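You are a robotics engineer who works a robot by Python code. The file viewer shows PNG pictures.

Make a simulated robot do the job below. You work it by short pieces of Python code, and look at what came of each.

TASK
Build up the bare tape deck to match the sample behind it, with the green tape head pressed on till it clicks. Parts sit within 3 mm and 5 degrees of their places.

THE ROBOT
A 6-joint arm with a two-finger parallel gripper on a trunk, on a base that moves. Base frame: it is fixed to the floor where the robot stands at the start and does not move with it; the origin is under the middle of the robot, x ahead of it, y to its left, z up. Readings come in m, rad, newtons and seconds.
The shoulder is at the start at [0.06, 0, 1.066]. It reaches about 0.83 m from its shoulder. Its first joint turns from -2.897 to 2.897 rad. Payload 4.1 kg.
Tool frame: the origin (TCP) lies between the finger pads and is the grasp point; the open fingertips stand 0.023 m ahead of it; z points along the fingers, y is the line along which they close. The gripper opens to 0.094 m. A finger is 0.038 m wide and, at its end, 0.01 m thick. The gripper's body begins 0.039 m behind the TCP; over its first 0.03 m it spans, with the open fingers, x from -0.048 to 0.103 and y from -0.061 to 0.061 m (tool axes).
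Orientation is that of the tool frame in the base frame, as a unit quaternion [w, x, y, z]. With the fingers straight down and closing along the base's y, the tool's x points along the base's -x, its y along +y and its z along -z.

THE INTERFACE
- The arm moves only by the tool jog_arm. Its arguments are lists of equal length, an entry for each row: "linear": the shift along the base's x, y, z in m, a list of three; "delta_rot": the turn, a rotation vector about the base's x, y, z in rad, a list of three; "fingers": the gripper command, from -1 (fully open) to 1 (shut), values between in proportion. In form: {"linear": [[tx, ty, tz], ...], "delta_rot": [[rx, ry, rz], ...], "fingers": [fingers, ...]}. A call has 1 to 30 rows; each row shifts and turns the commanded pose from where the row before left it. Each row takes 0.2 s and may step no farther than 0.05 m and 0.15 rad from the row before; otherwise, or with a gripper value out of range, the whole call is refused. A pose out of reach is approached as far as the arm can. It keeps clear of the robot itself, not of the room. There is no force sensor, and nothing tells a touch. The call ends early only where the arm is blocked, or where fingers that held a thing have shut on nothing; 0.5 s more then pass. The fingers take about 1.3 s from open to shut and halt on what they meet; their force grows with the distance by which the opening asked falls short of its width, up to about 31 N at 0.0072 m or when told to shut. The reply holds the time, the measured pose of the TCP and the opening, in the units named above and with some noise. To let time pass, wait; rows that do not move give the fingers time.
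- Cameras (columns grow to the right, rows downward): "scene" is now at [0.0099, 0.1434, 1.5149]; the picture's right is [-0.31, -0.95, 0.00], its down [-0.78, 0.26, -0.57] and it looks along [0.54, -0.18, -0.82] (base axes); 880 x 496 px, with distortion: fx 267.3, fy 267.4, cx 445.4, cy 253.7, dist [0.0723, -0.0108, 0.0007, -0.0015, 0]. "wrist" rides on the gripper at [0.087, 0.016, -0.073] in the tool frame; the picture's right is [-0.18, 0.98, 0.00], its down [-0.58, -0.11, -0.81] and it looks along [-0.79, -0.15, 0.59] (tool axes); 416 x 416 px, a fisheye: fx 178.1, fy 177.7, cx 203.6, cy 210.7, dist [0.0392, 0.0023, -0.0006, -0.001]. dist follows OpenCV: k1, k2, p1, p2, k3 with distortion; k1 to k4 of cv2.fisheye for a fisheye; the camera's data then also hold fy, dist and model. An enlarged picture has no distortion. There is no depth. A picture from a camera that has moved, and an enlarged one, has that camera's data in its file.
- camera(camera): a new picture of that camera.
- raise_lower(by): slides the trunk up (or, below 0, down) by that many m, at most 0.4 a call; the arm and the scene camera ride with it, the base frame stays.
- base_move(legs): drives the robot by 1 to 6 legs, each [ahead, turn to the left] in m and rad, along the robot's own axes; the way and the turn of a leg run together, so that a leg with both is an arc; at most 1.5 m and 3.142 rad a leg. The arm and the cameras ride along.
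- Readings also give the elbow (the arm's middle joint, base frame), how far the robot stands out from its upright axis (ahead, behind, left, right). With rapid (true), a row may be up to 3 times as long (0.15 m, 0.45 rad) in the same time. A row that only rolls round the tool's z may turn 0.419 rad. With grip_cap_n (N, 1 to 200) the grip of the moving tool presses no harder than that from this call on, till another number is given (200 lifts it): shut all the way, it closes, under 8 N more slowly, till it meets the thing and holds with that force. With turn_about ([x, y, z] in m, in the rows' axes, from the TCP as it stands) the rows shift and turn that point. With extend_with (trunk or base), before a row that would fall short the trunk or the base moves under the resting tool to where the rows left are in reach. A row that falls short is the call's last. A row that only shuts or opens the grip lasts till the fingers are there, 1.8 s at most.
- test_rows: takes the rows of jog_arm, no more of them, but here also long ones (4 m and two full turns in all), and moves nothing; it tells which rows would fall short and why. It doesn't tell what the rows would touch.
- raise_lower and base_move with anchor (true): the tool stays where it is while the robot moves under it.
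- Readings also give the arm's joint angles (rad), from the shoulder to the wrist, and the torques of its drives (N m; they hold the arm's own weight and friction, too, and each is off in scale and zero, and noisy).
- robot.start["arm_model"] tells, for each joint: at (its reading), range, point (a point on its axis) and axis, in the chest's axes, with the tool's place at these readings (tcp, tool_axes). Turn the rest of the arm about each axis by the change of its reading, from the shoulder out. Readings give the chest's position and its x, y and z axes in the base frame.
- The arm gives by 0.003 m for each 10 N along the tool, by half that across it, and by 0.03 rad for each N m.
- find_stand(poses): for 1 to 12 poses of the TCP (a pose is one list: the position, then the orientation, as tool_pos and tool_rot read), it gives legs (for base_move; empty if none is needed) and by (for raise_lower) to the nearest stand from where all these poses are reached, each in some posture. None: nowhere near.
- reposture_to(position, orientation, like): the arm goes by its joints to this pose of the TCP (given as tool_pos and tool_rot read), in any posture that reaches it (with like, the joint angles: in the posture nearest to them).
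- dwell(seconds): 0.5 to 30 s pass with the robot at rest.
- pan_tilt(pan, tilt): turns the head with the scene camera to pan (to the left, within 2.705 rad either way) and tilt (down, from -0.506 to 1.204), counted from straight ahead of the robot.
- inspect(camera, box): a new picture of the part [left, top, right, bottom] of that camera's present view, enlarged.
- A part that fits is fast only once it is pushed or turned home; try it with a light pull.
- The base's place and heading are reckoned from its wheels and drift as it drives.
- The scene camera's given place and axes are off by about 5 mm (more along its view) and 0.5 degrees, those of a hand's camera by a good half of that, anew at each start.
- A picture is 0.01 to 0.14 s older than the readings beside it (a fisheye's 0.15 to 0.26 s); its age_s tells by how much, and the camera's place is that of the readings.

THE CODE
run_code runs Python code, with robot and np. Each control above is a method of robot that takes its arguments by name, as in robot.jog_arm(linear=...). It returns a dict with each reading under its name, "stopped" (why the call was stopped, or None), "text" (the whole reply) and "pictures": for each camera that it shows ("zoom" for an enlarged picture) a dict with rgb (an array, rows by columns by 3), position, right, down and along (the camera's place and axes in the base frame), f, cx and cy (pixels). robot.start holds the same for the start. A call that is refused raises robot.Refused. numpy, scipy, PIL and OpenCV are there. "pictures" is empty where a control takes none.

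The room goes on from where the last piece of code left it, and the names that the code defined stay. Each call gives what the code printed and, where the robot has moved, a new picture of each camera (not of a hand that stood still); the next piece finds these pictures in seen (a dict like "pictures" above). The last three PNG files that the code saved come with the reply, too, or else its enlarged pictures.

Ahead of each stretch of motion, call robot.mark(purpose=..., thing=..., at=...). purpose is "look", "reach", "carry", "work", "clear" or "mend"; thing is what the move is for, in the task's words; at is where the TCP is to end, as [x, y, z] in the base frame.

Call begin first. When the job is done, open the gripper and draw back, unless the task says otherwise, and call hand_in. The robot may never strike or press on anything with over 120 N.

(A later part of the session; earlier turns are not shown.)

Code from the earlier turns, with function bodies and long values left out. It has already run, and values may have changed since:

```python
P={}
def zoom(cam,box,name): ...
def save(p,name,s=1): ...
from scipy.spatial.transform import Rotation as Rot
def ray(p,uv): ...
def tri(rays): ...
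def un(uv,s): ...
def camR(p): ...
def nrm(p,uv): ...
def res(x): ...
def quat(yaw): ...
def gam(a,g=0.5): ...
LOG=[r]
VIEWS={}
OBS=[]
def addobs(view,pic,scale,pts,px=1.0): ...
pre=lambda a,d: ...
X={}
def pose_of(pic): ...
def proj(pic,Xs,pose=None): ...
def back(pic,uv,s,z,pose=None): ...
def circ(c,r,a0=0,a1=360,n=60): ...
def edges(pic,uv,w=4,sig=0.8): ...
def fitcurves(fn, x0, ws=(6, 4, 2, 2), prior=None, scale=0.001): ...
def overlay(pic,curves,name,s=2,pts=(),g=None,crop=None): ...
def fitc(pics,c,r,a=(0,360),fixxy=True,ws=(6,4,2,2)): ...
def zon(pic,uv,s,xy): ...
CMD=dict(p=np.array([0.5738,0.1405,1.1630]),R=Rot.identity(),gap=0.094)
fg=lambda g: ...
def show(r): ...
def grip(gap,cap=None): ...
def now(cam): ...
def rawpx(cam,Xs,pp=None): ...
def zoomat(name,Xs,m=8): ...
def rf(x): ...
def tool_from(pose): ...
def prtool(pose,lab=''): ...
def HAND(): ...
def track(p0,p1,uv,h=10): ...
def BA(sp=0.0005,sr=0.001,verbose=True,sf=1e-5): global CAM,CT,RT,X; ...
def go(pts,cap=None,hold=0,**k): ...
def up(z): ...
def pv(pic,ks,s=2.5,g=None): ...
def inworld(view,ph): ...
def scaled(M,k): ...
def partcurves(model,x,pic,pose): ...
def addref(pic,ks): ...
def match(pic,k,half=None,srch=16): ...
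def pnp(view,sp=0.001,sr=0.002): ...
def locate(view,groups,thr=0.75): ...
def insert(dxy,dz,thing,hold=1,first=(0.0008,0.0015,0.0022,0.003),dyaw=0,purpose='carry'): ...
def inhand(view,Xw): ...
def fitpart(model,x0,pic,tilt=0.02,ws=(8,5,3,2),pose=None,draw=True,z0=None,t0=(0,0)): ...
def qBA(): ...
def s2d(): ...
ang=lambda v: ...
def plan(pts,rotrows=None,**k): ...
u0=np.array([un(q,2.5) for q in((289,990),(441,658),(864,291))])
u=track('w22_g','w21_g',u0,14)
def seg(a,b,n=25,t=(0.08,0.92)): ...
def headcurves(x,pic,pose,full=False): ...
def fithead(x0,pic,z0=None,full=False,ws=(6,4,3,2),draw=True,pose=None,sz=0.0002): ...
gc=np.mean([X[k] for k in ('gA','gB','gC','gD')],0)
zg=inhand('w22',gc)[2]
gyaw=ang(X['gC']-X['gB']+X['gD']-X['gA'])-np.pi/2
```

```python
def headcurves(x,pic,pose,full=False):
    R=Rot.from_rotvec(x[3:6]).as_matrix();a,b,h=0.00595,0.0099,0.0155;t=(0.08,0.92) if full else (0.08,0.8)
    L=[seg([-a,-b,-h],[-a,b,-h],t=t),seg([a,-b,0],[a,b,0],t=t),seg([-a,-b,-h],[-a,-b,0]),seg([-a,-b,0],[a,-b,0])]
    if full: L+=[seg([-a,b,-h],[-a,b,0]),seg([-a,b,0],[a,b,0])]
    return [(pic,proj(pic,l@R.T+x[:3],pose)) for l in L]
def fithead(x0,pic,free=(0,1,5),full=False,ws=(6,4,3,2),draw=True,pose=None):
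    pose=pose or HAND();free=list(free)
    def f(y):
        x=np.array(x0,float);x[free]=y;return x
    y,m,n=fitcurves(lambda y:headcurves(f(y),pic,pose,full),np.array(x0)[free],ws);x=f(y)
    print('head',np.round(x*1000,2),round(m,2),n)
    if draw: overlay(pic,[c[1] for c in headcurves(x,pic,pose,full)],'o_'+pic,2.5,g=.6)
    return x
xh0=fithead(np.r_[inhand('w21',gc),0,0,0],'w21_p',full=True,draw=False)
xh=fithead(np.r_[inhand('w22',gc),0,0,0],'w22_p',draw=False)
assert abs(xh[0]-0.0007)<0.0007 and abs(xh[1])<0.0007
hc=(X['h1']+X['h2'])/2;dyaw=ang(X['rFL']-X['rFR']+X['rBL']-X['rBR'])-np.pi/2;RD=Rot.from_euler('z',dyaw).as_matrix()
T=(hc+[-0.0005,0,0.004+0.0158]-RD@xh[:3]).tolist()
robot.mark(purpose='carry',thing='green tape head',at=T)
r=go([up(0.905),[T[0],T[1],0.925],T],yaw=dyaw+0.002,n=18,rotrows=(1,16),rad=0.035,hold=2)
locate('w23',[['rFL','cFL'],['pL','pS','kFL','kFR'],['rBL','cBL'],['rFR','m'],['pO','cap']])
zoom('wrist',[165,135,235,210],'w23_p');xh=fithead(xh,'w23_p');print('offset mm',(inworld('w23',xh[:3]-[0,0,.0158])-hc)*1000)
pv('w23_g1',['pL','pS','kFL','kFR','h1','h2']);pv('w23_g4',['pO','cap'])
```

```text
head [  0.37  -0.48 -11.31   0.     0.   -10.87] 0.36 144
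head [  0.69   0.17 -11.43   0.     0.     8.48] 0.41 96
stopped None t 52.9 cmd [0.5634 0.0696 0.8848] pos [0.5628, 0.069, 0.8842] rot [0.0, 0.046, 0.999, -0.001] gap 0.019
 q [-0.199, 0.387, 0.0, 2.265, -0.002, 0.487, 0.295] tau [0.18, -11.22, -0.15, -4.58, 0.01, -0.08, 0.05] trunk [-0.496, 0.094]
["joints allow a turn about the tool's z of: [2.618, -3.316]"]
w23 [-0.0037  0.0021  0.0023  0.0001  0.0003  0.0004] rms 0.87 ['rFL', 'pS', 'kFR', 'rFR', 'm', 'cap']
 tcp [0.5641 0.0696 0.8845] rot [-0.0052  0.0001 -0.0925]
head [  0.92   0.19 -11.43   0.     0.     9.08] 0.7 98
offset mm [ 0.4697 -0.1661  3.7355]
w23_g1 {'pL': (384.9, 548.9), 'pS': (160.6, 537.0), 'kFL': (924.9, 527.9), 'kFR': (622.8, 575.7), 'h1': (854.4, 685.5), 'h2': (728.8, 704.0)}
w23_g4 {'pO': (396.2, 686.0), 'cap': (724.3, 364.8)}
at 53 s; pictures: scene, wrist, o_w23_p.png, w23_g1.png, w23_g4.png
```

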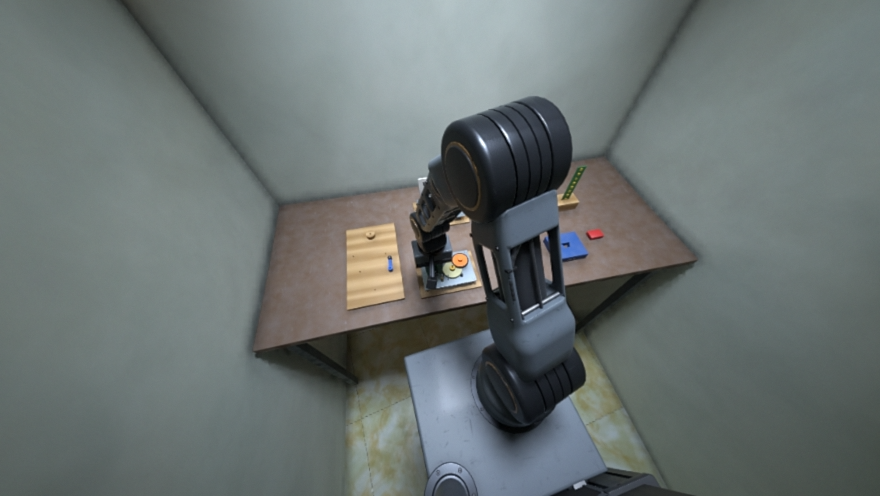

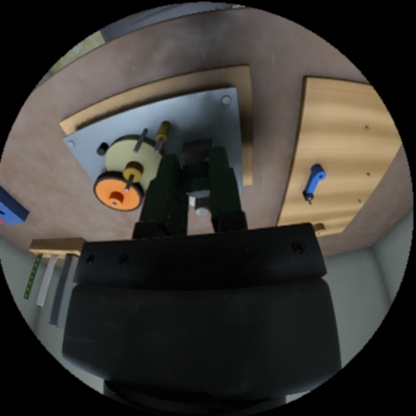

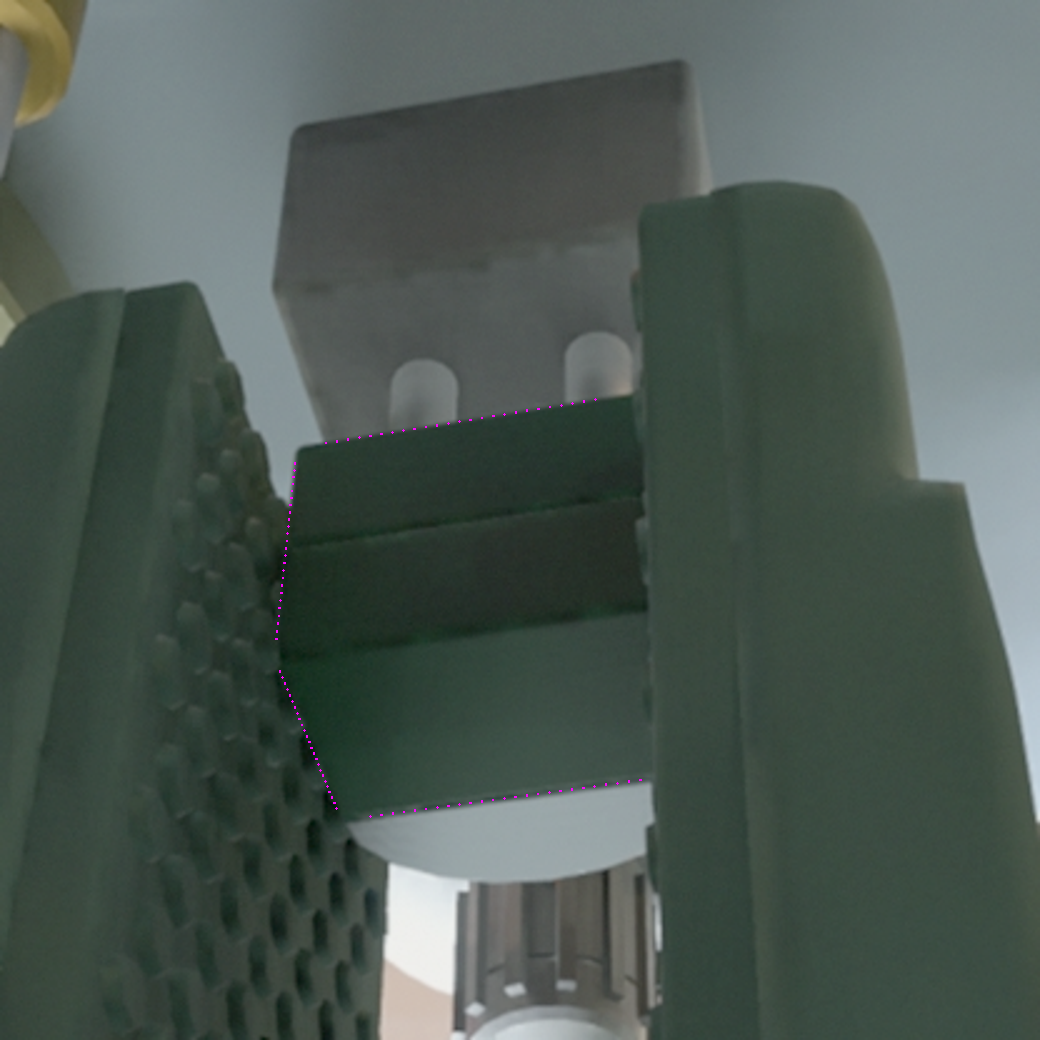

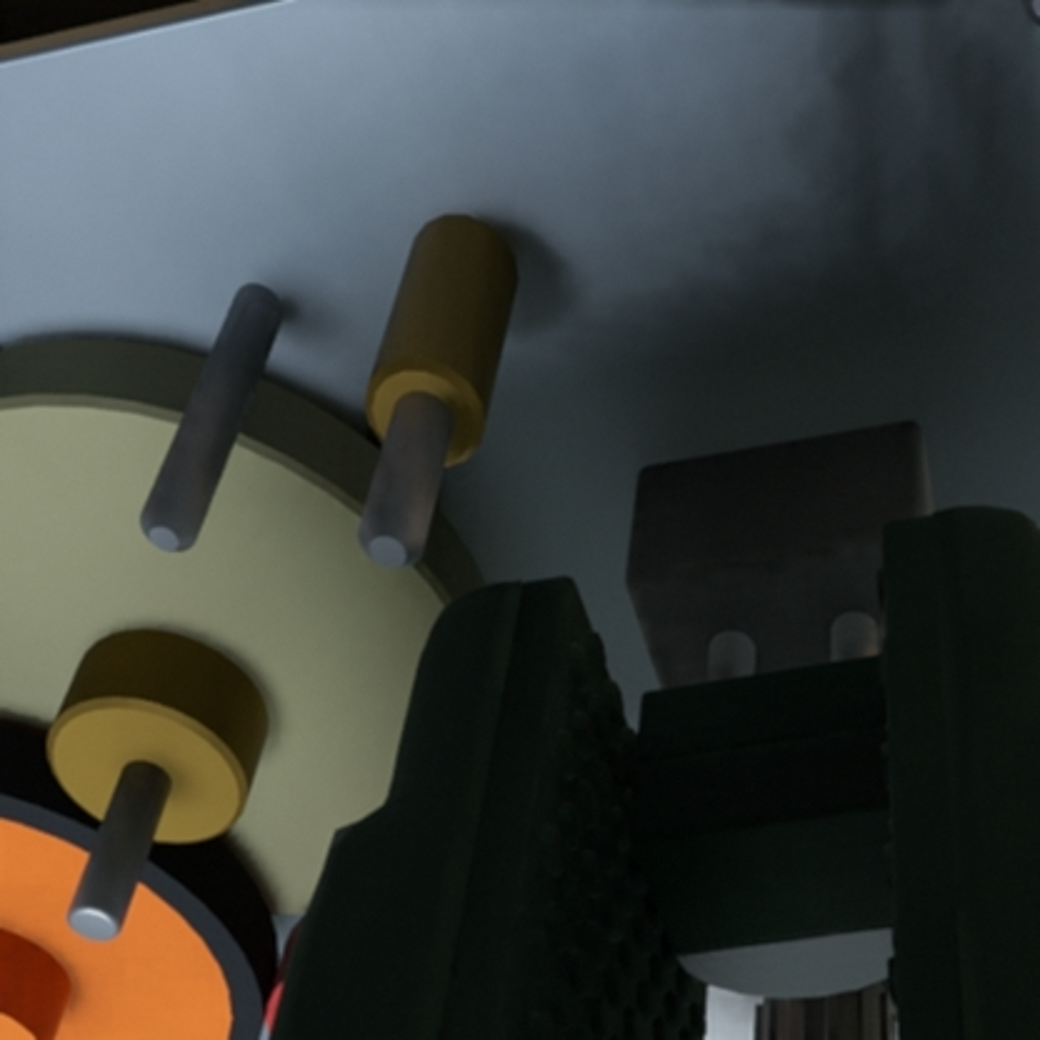

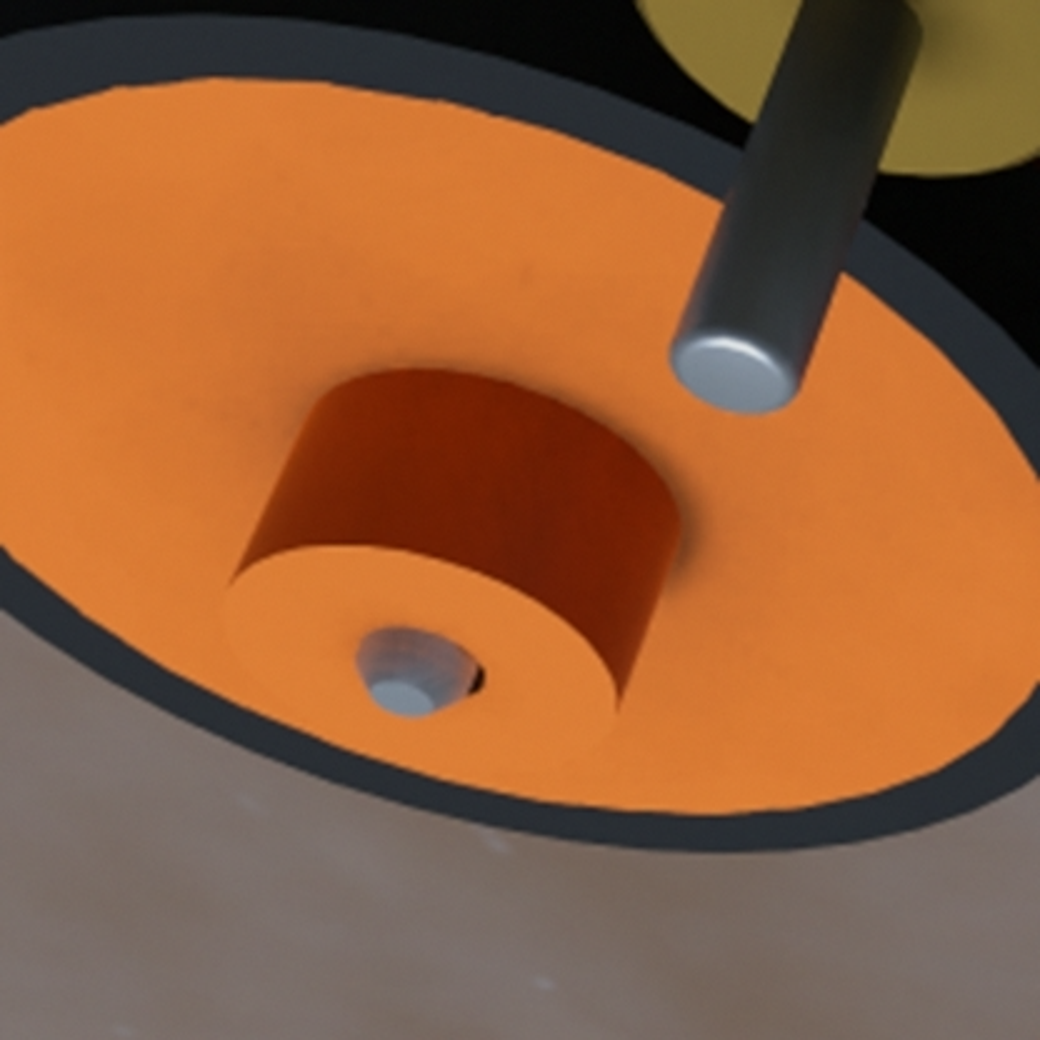

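```python
addobs('w23','w23_g1',2.5,dict(pL=(388,551),pS=(164,539.5)),1.5)
addobs('w23','w23_g4',2.5,dict(pO=(402,698),cap=(734,378)),3)
addobs('w23','w23_p',2.5,dict(kFR=(272,293)),3)
addref('w23_g1',['pL','pS']);addref('w23_g4',['pO','cap']);addref('w23_g0',['rFL']);addref('w23_g3',['rFR','m']);addref('w23_p',['kFR'])
pnp('w23');xh[:2]=[0.0008,0.0001];xh[5]=0;w=inworld('w23',xh[:3]-[0,0,.0158]);print('offset mm',(w-hc)*1000,'yaw',dyaw)
zk=X['kFL'][2]+0.0003;print(zk)
for k in ('h1','h2'):
    x,m,n=fitcurves(lambda x:[('w23_p',proj('w23_p',circ([x[0],x[1],zk],0.00195,90,250)))],X[k][:2],(4,3,2));print(k,(x-X[k][:2])*1000,m,n)
overlay('w23_p',[proj('w23_p',circ([*X[k][:2],zk],0.00195)) for k in('h1','h2')],'o1',2.5,g=.6)
pv('w23_g0',['rFL','cFL']);pv('w23_g3',['rFR','cFR','m'])
```

```text
drop kFR 3.6; w23 [-0.0011  0.0003  0.0018 -0.0002 -0.0001  0.0003] rms 1.4 ['rFL', 'rFR', 'm', 'pL', 'pS', 'pO', 'cap']
 tcp [0.564  0.0693 0.8845] rot [-0.0025 -0.0015 -0.0931]
offset mm [ 0.2365 -0.4035  3.7326] yaw -0.09457852053765747
0.8466437016027365
h1 [ 0.257  -0.2394] 0.12992617597099915 60
h2 [ 0.1811 -0.2242] 0.14630246022172166 60
w23_g0 {'rFL': (406.0, 745.9), 'cFL': (627.4, 395.4)}
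w23_g3 {'rFR': (314.6, 460.9), 'cFR': (113.0, 346.5), 'm': (863.4, 650.5)}
at 53 s; pictures: o1.png, w23_g0.png, w23_g3.png
```

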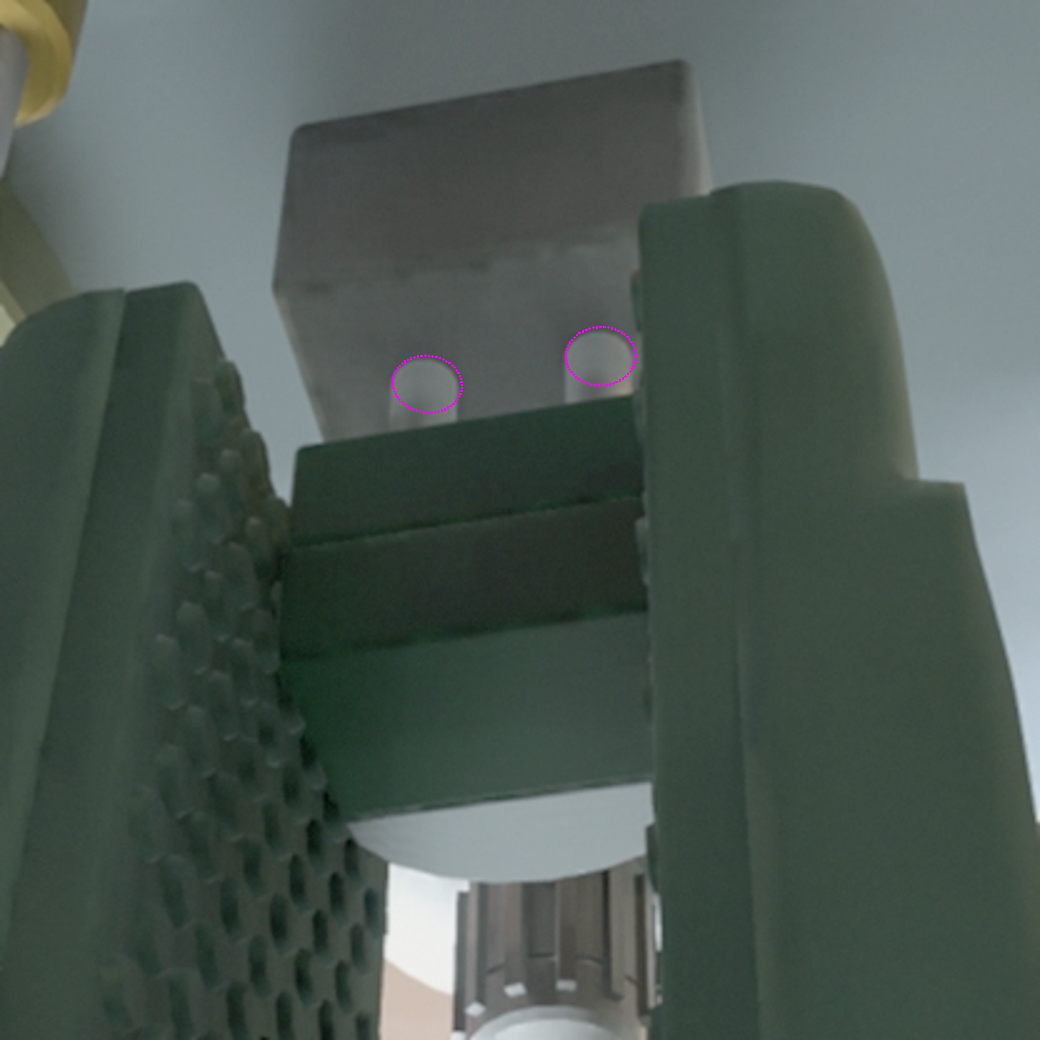

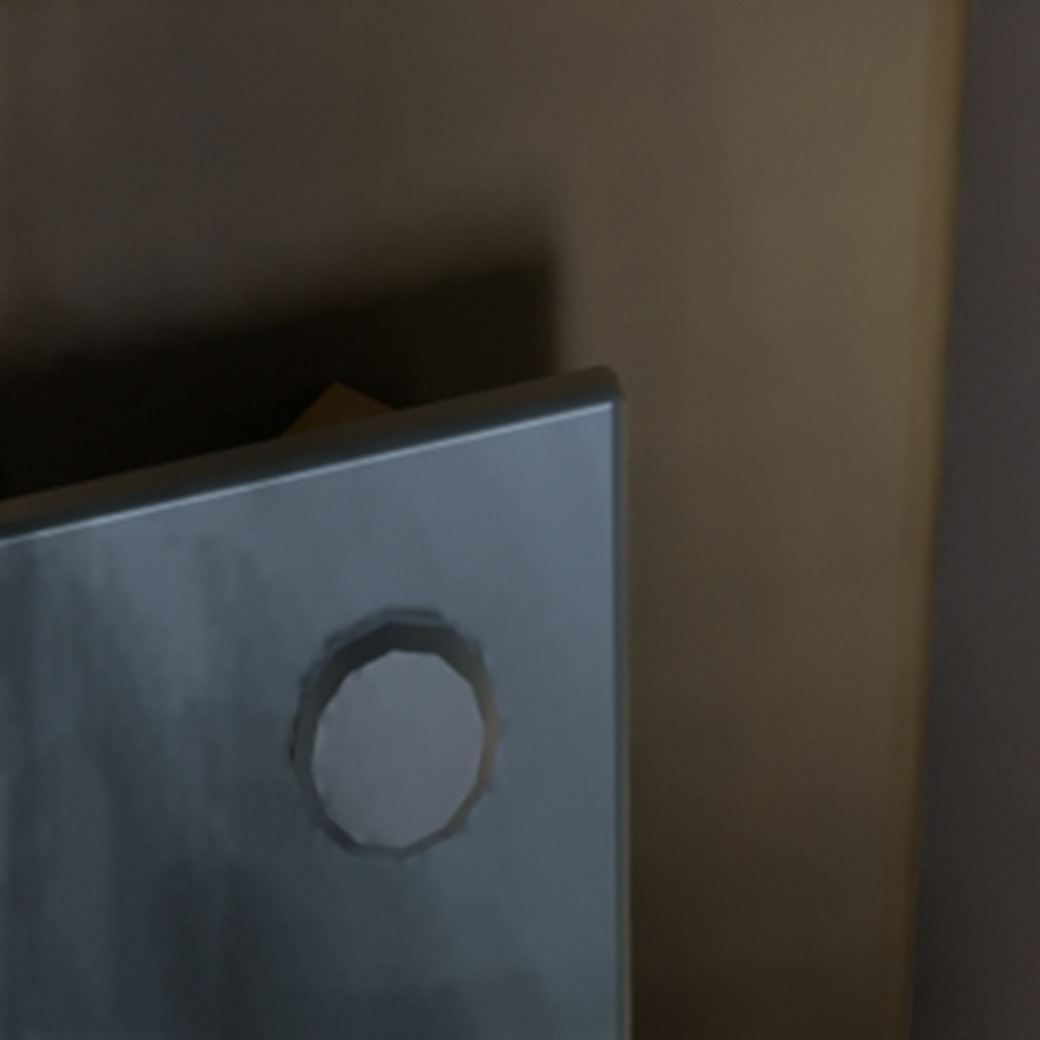

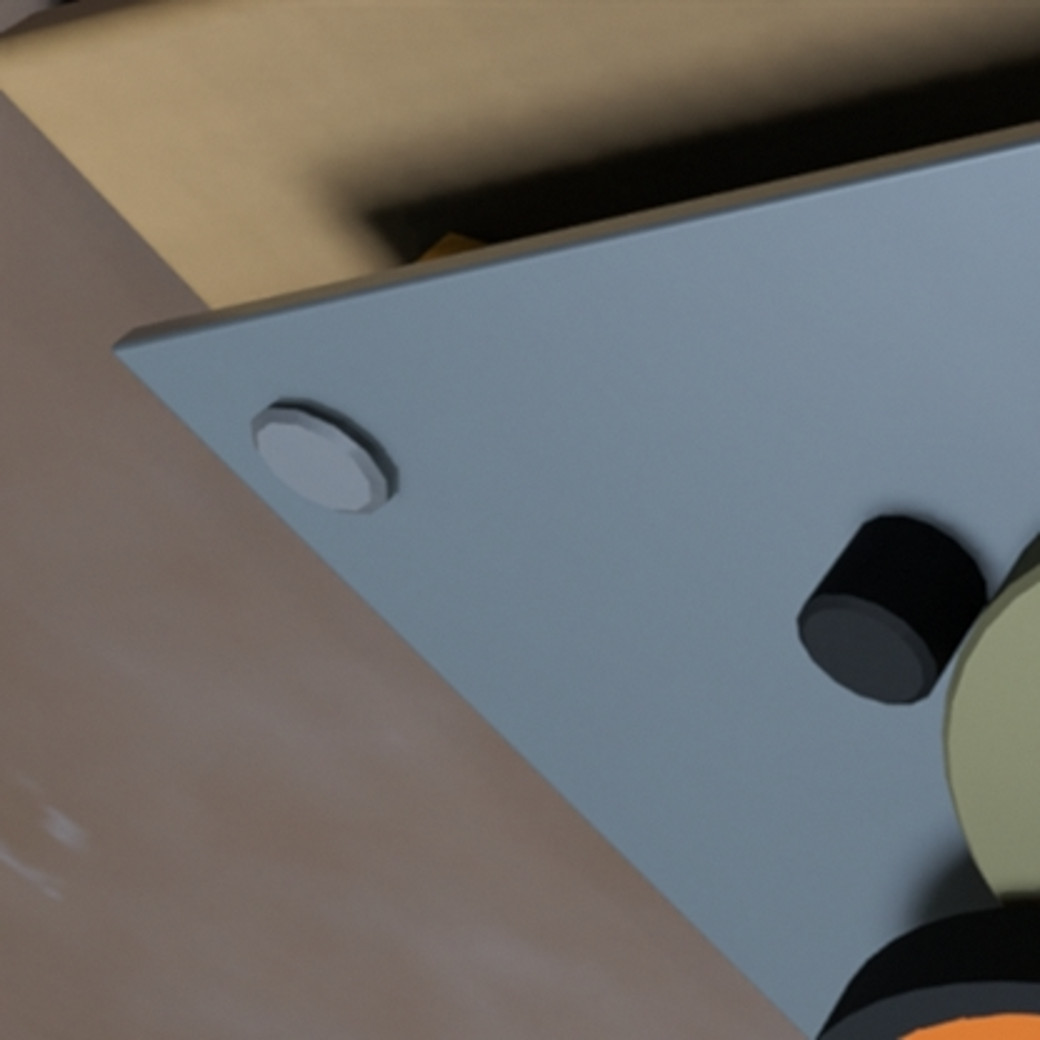

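```python
tau0=np.array(LOG[-1]['joint torques']);zc0=CMD['p'][2]-(w[2]-zk);print('cmd z at seat',zc0)
insert([-0.0001,0.0002],w[2]-zk+0.003,'green tape head',first=(0.0012,0.0018,0.002,0.0022,0.0022,0.0022),purpose='work',hold=2)
def headstate(v):
    locate(v,[['rFL','cFL'],['pL','pS','kFL','kFR'],['rFR','m'],['pO','cap']])
    zoom('wrist',[165,135,235,210],v+'_p');x=fithead(xh,v+'_p',free=(1,2,4),ws=(10,6,3,2));print('head bottom to seat mm',(inworld(v,x[:3]-[0,0,.0158])-np.r_[hc[:2],zk])*1000,'dtau',np.array(LOG[-1]['joint torques'])-tau0);return x
x=headstate('w24')
```

```text
cmd z at seat 0.8741432369366429
stopped None t 54.8 cmd [0.5633 0.0698 0.8711] pos [0.564, 0.0696, 0.8723] rot [0.002, 0.045, 0.999, -0.001] gap 0.019
 q [-0.201, 0.421, 0.0, 2.265, -0.005, 0.454, 0.298] tau [0.32, -9.62, -0.16, -3.66, 0.12, -0.21, -0.02] trunk [-0.496, 0.094]
["joints allow a turn about the tool's z of: [2.618, -3.316]"]
drop m 3.3; w24 [-0.0061 -0.0025  0.0008  0.001  -0.0006 -0.0004] rms 1.05 ['pS', 'rFR', 'pO', 'cap']
 tcp [0.5638 0.0693 0.8736] rot [-0.0076 -0.0083 -0.0933]
head [  0.8    0.32 -11.11   0.     8.19   0.  ] 0.39 96
head bottom to seat mm [ 0.275  -0.3629  0.0324] dtau [ 0.14  1.6  -0.01  0.92  0.11 -0.13 -0.07]
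at 55 s; pictures: scene, wrist, o_w24_p.png
```

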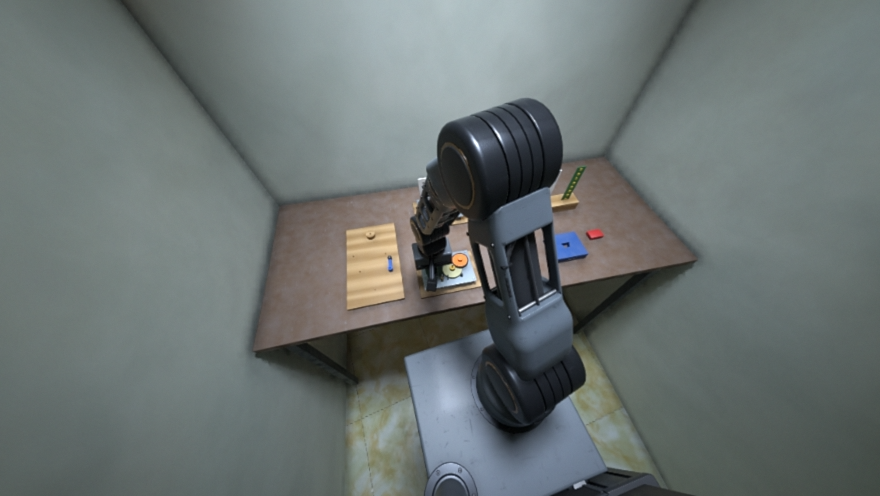

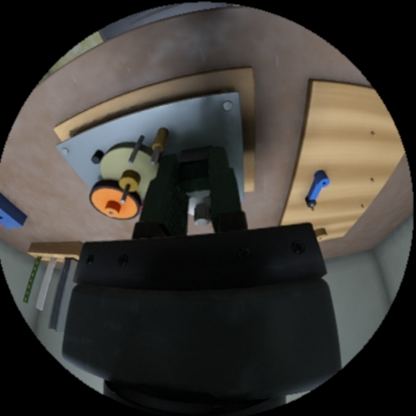

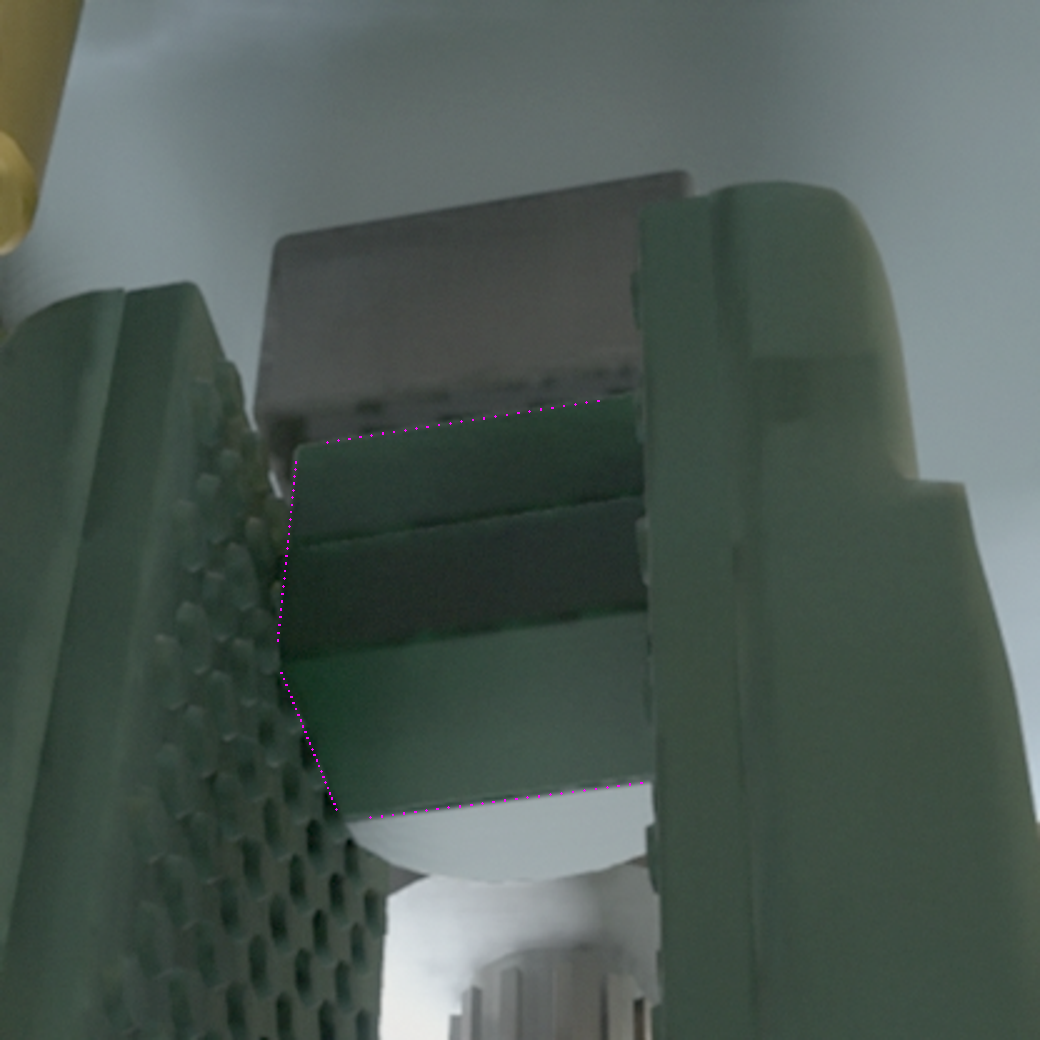

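```python
def dz(st,purpose='work',thing='green tape head'):
    CMD['p']=CMD['p']+[0,0,sum(st)];robot.mark(purpose=purpose,thing=thing,at=CMD['p'].tolist())
    r=robot.jog_arm(linear=[[0,0,s] for s in st],delta_rot=[[0,0,0]]*len(st),fingers=[fg(CMD['gap'])]*len(st));LOG.append(r);show(r);return r
def scenez(n): zoom('scene',[415,255,460,297],n)
scenez('s24_h');zoom('wrist',[100,95,240,200],'w24_w')
dz([-0.002,-0.002,-0.0015,0])
x=headstate('w25');scenez('s25_h');zoom('wrist',[100,95,240,200],'w25_w')
pv('w24_w',['rFL','pL','pS','cap','pO','m']);pv('w25_w',['rFL','pL','pS','cap','pO','m'])
```

```text
stopped None t 55.7 cmd [0.5633 0.0698 0.8656] pos [0.5639, 0.0697, 0.8723] rot [0.003, 0.045, 0.999, -0.001] gap 0.019
 q [-0.202, 0.424, 0.0, 2.262, -0.007, 0.452, 0.304] tau [-0.61, -4.66, -0.19, -1.87, 0.25, -0.89, 0.03] trunk [-0.496, 0.094]
["joints allow a turn about the tool's z of: [2.618, -3.316]"]
drop m 3.9; drop cap 2.8; w25 [-0.0022 -0.001   0.0006  0.0011 -0.0006  0.0003] rms 0.45 ['pS', 'rFR', 'pO']
 tcp [0.5637 0.0695 0.8741] rot [-0.0042 -0.008  -0.0937]
head [  0.8    0.25 -11.16   0.     0.62   0.  ] 0.34 99
head bottom to seat mm [ 0.1443 -0.1729  0.4788] dtau [-0.79  6.56 -0.04  2.71  0.24 -0.81 -0.02]
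w24_w {'rFL': (962.0, 300.4), 'pL': (482.1, 704.0), 'pS': (327.9, 690.5), 'cap': (284.7, 940.6), 'pO': (196.6, 1017.9), 'm': (55.4, 651.7)}
w25_w {'rFL': (958.2, 300.1), 'pL': (481.7, 702.5), 'pS': (327.9, 689.6), 'cap': (284.9, 939.6), 'pO': (196.7, 1017.5), 'm': (55.4, 652.1)}
at 56 s; pictures: scene, wrist, o_w25_p.png, w24_w.png, w25_w.png
```

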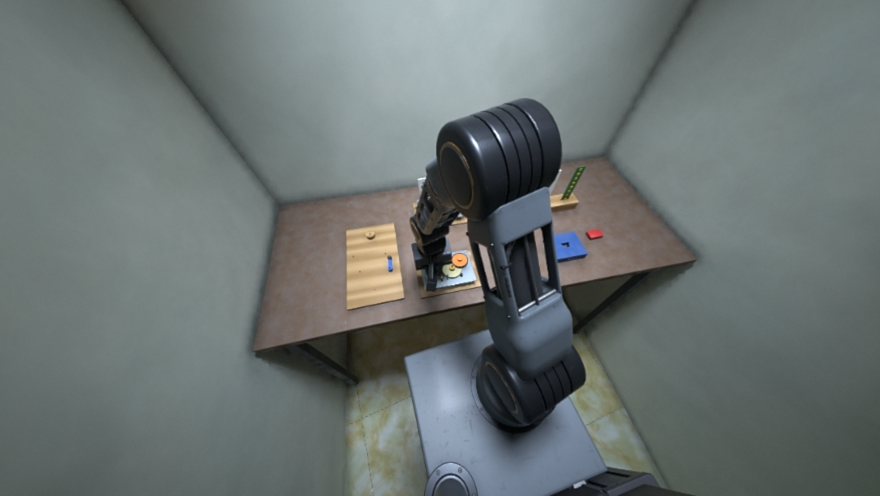

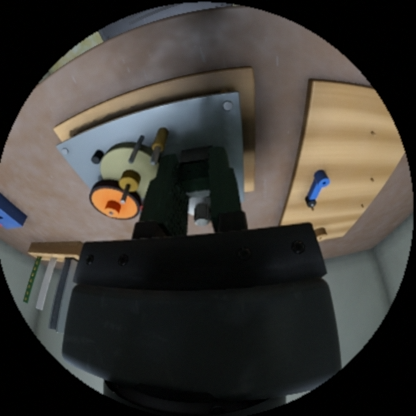

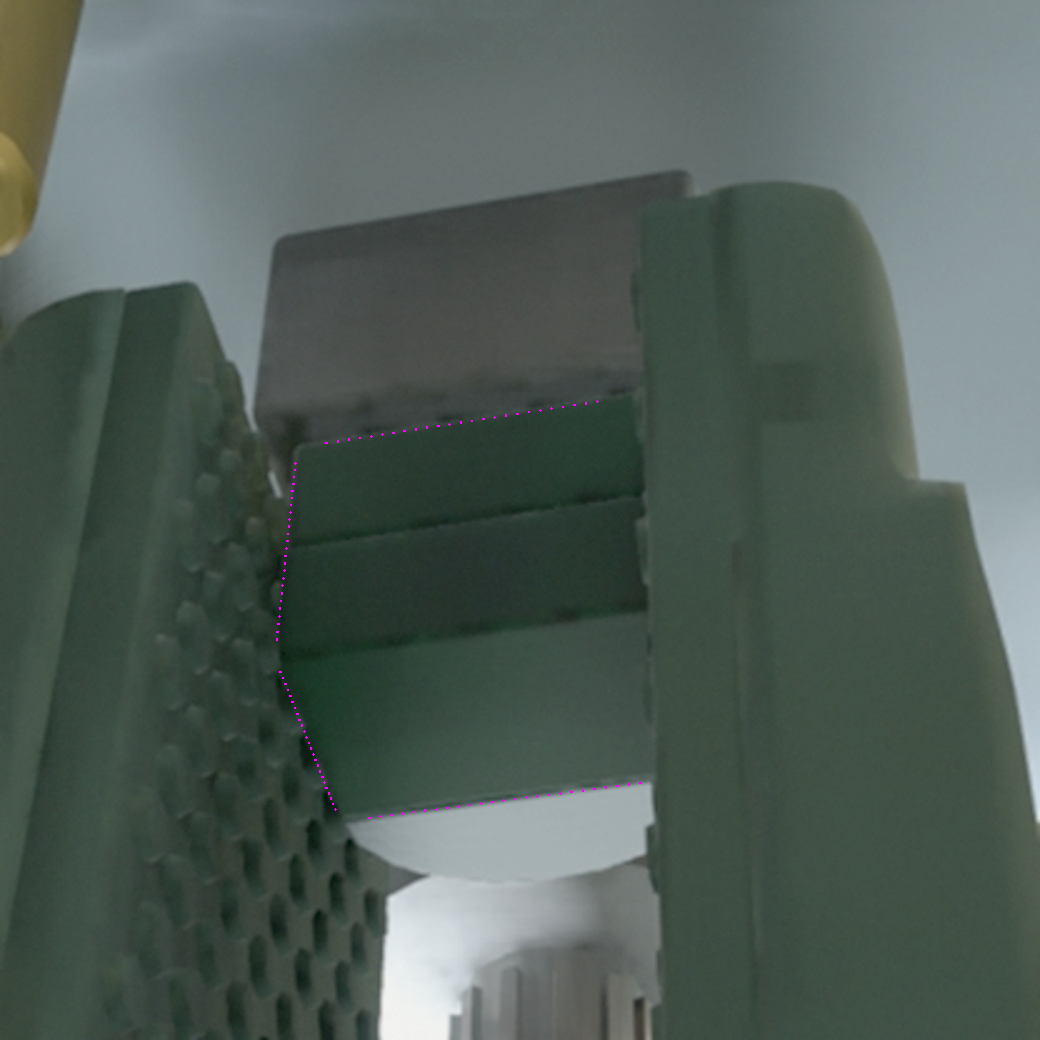

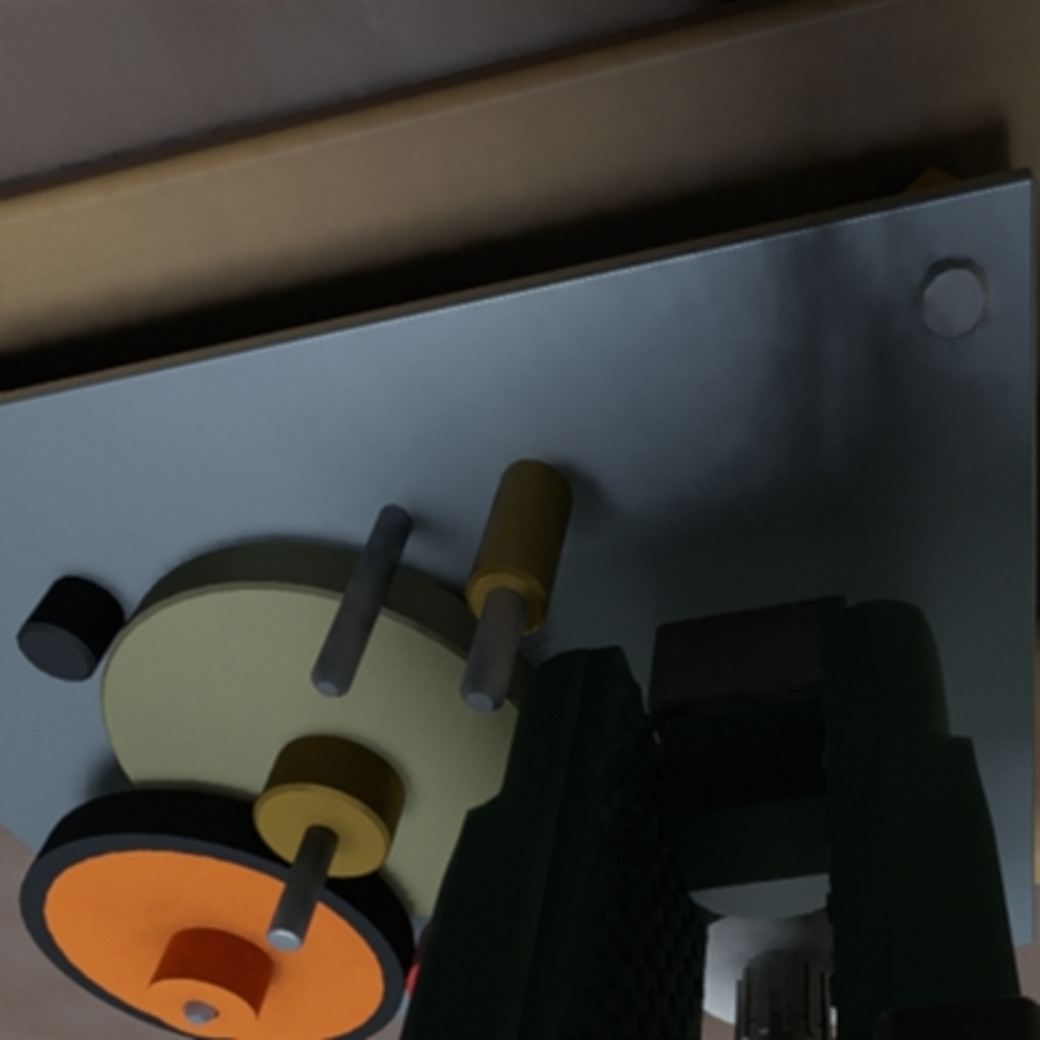

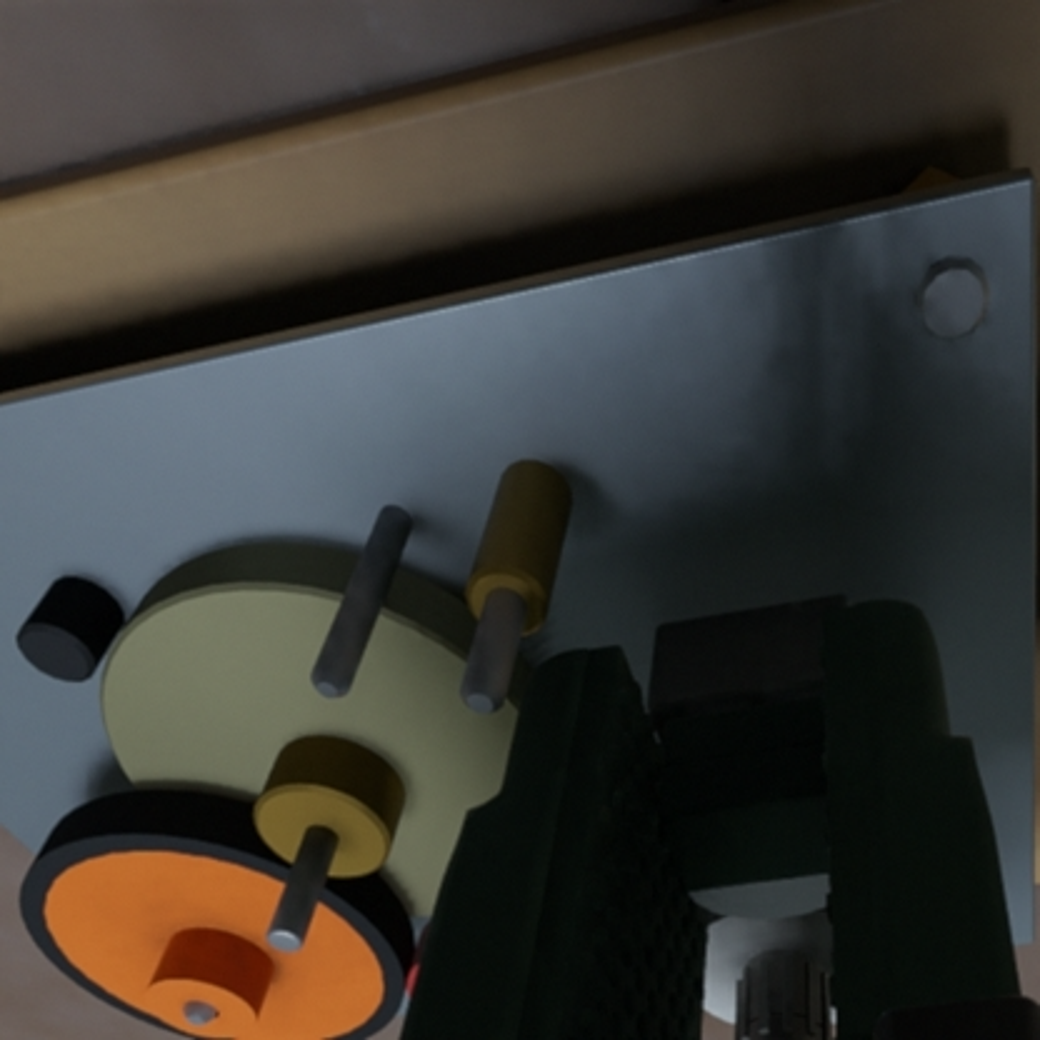

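```python
addobs('w25','w25_w',2.5,dict(rFL=(954,303),cFL=(1033,177),pL=(481,702.5),pS=(327.5,690),cap=(286,941),pO=(196,1017),m=(54,652)),1.2);pnp('w25')
addref('w25_w',['rFL','pL','pS','cap','m'])
print('head top',inworld('w25',xh[:3]),'sample',np.mean([X['Sg'+k][2] for k in('FL','FR','BL','BR')]))
dz([0.003,0.003,0.0025,0.0013,0.0007,0,0])
zoom('wrist',[100,95,240,200],'w26_w');ks=['rFL','pL','pS','cap','pO','m'];p0=P['w25_w']
uv=np.array([[o[2] for o in OBS if o[:2]==('w25',k)][0]*p0['f']+[p0['cx'],p0['cy']] for k in ks]);n=track('w25_w','w26_w',uv);print(n-uv)
addobs('w26','w26_w',1,dict(zip(ks,n)),0.6);pnp('w26')
zoom('wrist',[165,135,235,210],'w26_p');x=fithead(xh,'w26_p',free=(1,2,4),ws=(10,6,3,2));print('dtau',np.array(LOG[-1]['joint torques'])-tau0)
```

```text
w25 [-0.0004 -0.0016  0.0013  0.0008 -0.0005  0.0007] rms 0.91 ['rFR', 'rFL', 'cFL', 'pL', 'pS', 'cap', 'pO', 'm']
 tcp [0.5635 0.0698 0.8745] rot [-0.0024 -0.0085 -0.0931]
head top [0.5644 0.0698 0.8631] sample 0.8628893394843653
stopped None t 57.2 cmd [0.5633 0.0698 0.8761] pos [0.564, 0.0696, 0.8723] rot [0.001, 0.044, 0.999, -0.001] gap 0.019
 q [-0.199, 0.419, 0.0, 2.265, 0.0, 0.456, 0.293] tau [0.83, -13.9, -0.22, -6.56, -0.06, -0.2, 0.05] trunk [-0.496, 0.094]
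["joints allow a turn about the tool's z of: [2.618, -3.316]"]
[[-2.7087  3.2499]
 [ 0.7674 -1.5968]
 [ 0.3721 -1.3105]
 [-0.5462 -0.4904]
 [-0.5089  0.2119]
 [-0.0691 -0.7926]]
w26 [ 0.0015  0.0009  0.0035 -0.0016  0.0008  0.0012] rms 1.26 ['rFL', 'pL', 'pS', 'cap', 'pO', 'm']
 tcp [0.563  0.0702 0.8754] rot [ 0.0035 -0.0012 -0.0887]
head [  0.8    0.3  -11.13   0.     6.37   0.  ] 0.39 97
dtau [ 0.65 -2.68 -0.07 -1.98 -0.07 -0.12  0.  ]
at 57 s; pictures: scene, wrist, o_w26_p.png
```

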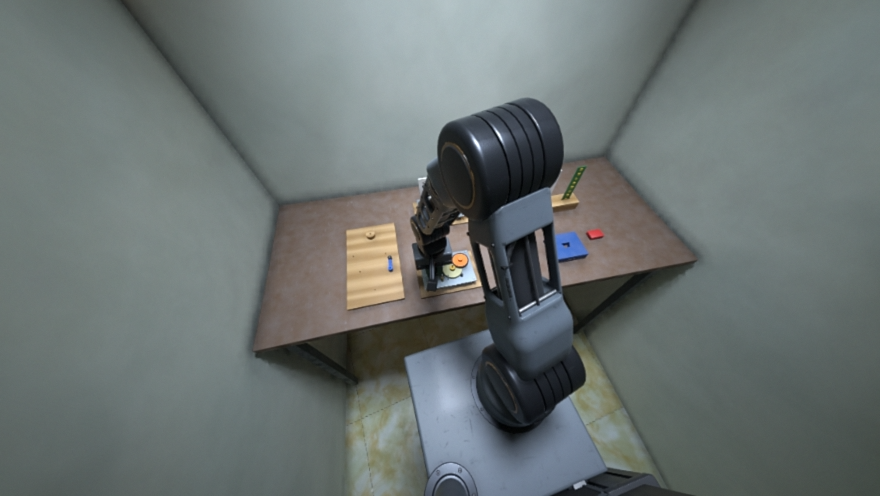

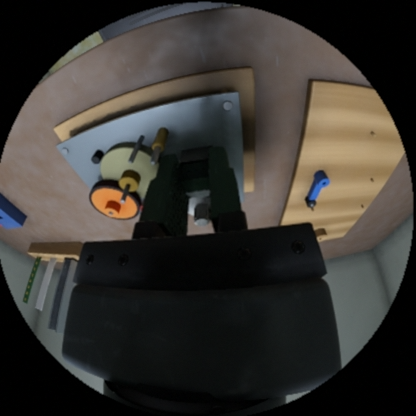

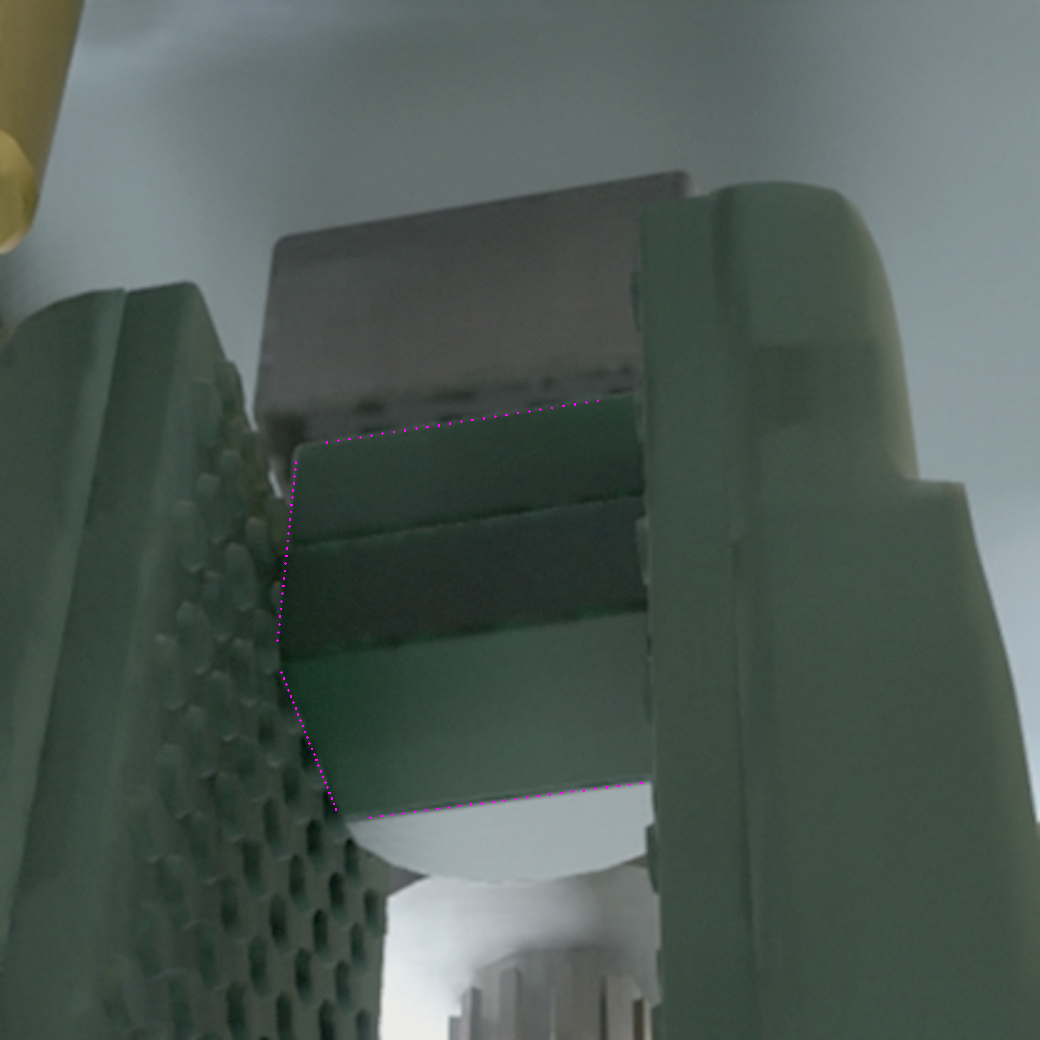

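```python
for v in('w24','w26'):
    VIEWS.pop(v,None);OBS[:]=[o for o in OBS if o[0]!=v]
cL=fitc(['w10_l','w6_b','w13_w','s1_b1'],X['bL'],0.007,(60,300),fixxy=False,ws=(3,2,1.5))
cLb=fitc(['w6_b','w13_w','s1_b1'],cL[:3]-[0,0,.014],0.007,(150,210),ws=(3,2,1.5))
cS=fitc(['w2_samp','w3_samp','s1_samp','w1_samp'],X['SpL']-[0,0,.0015],0.007,(0,220),ws=(3,2,1.5))
lyaw=ang(X['bLr']-X['bL']);S2D=s2d();lyawT=ang(S2D(X['SLr'])-S2D(X['SpL']));print(np.degrees([lyaw,lyawT]))
robot.mark(purpose='clear',thing='green tape head',at=up(0.91))
r=grip(0.027)
T=[cL[0]-0.009*np.cos(lyaw)-0.0007,cL[1]-0.009*np.sin(lyaw)+0.0004,0.8385]
robot.mark(purpose='reach',thing='blue pinch roller lever',at=T)
r=go([up(0.918),[T[0],T[1],0.9],T],yaw=lyaw+0.002,v=0.036,hold=2)
prtool(now('wrist')[1],'given')
zoom('wrist',[150,135,245,232],'w27_p');pv('w27_p',['bL','bLr'],g=.6)
```

```text
[0.6306 0.1874 0.825  0.007 ] 0.14 238
[0.6306 0.1874 0.8111 0.007 ] 0.1 180
[ 0.7823 -0.0011  0.8659  0.0071] 0.2 222
turn 0.04303817693022131 resid [0.3155 0.4552 0.1965]
[ -7.955  -68.7817]
stopped None t 58.1 cmd [0.5633 0.0698 0.8761] pos [0.5654, 0.068, 0.8758] rot [0.001, 0.044, 0.999, -0.001] gap 0.0275
 q [-0.199, 0.415, 0.0, 2.262, 0.0, 0.463, 0.293] tau [0.31, -11.47, -0.08, -4.35, -0.01, 0.07, 0.04] trunk [-0.496, 0.094]
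["joints allow a turn about the tool's z of: [2.618, -3.316]"]
stopped None t 60.6 cmd [0.621  0.1891 0.8385] pos [0.6215, 0.1887, 0.8365] rot [0.0, 0.066, 0.998, -0.002] gap 0.0275
 q [-0.443, 0.698, 0.0, 1.895, -0.003, 0.55, 0.579] tau [0.04, -15.5, -0.21, -4.69, 0.03, -0.1, 0.05] trunk [-0.496, 0.094]
["joints allow a turn about the tool's z of: [2.443, -3.491]"]
given tcp [0.6215 0.1881 0.838 ] rot [-0.0017 -0.0013 -0.1331]
w27_p {'bL': (565.9, 628.3), 'bLr': (652.7, 930.4)}
at 61 s; pictures: scene, wrist, w27_p.png
```

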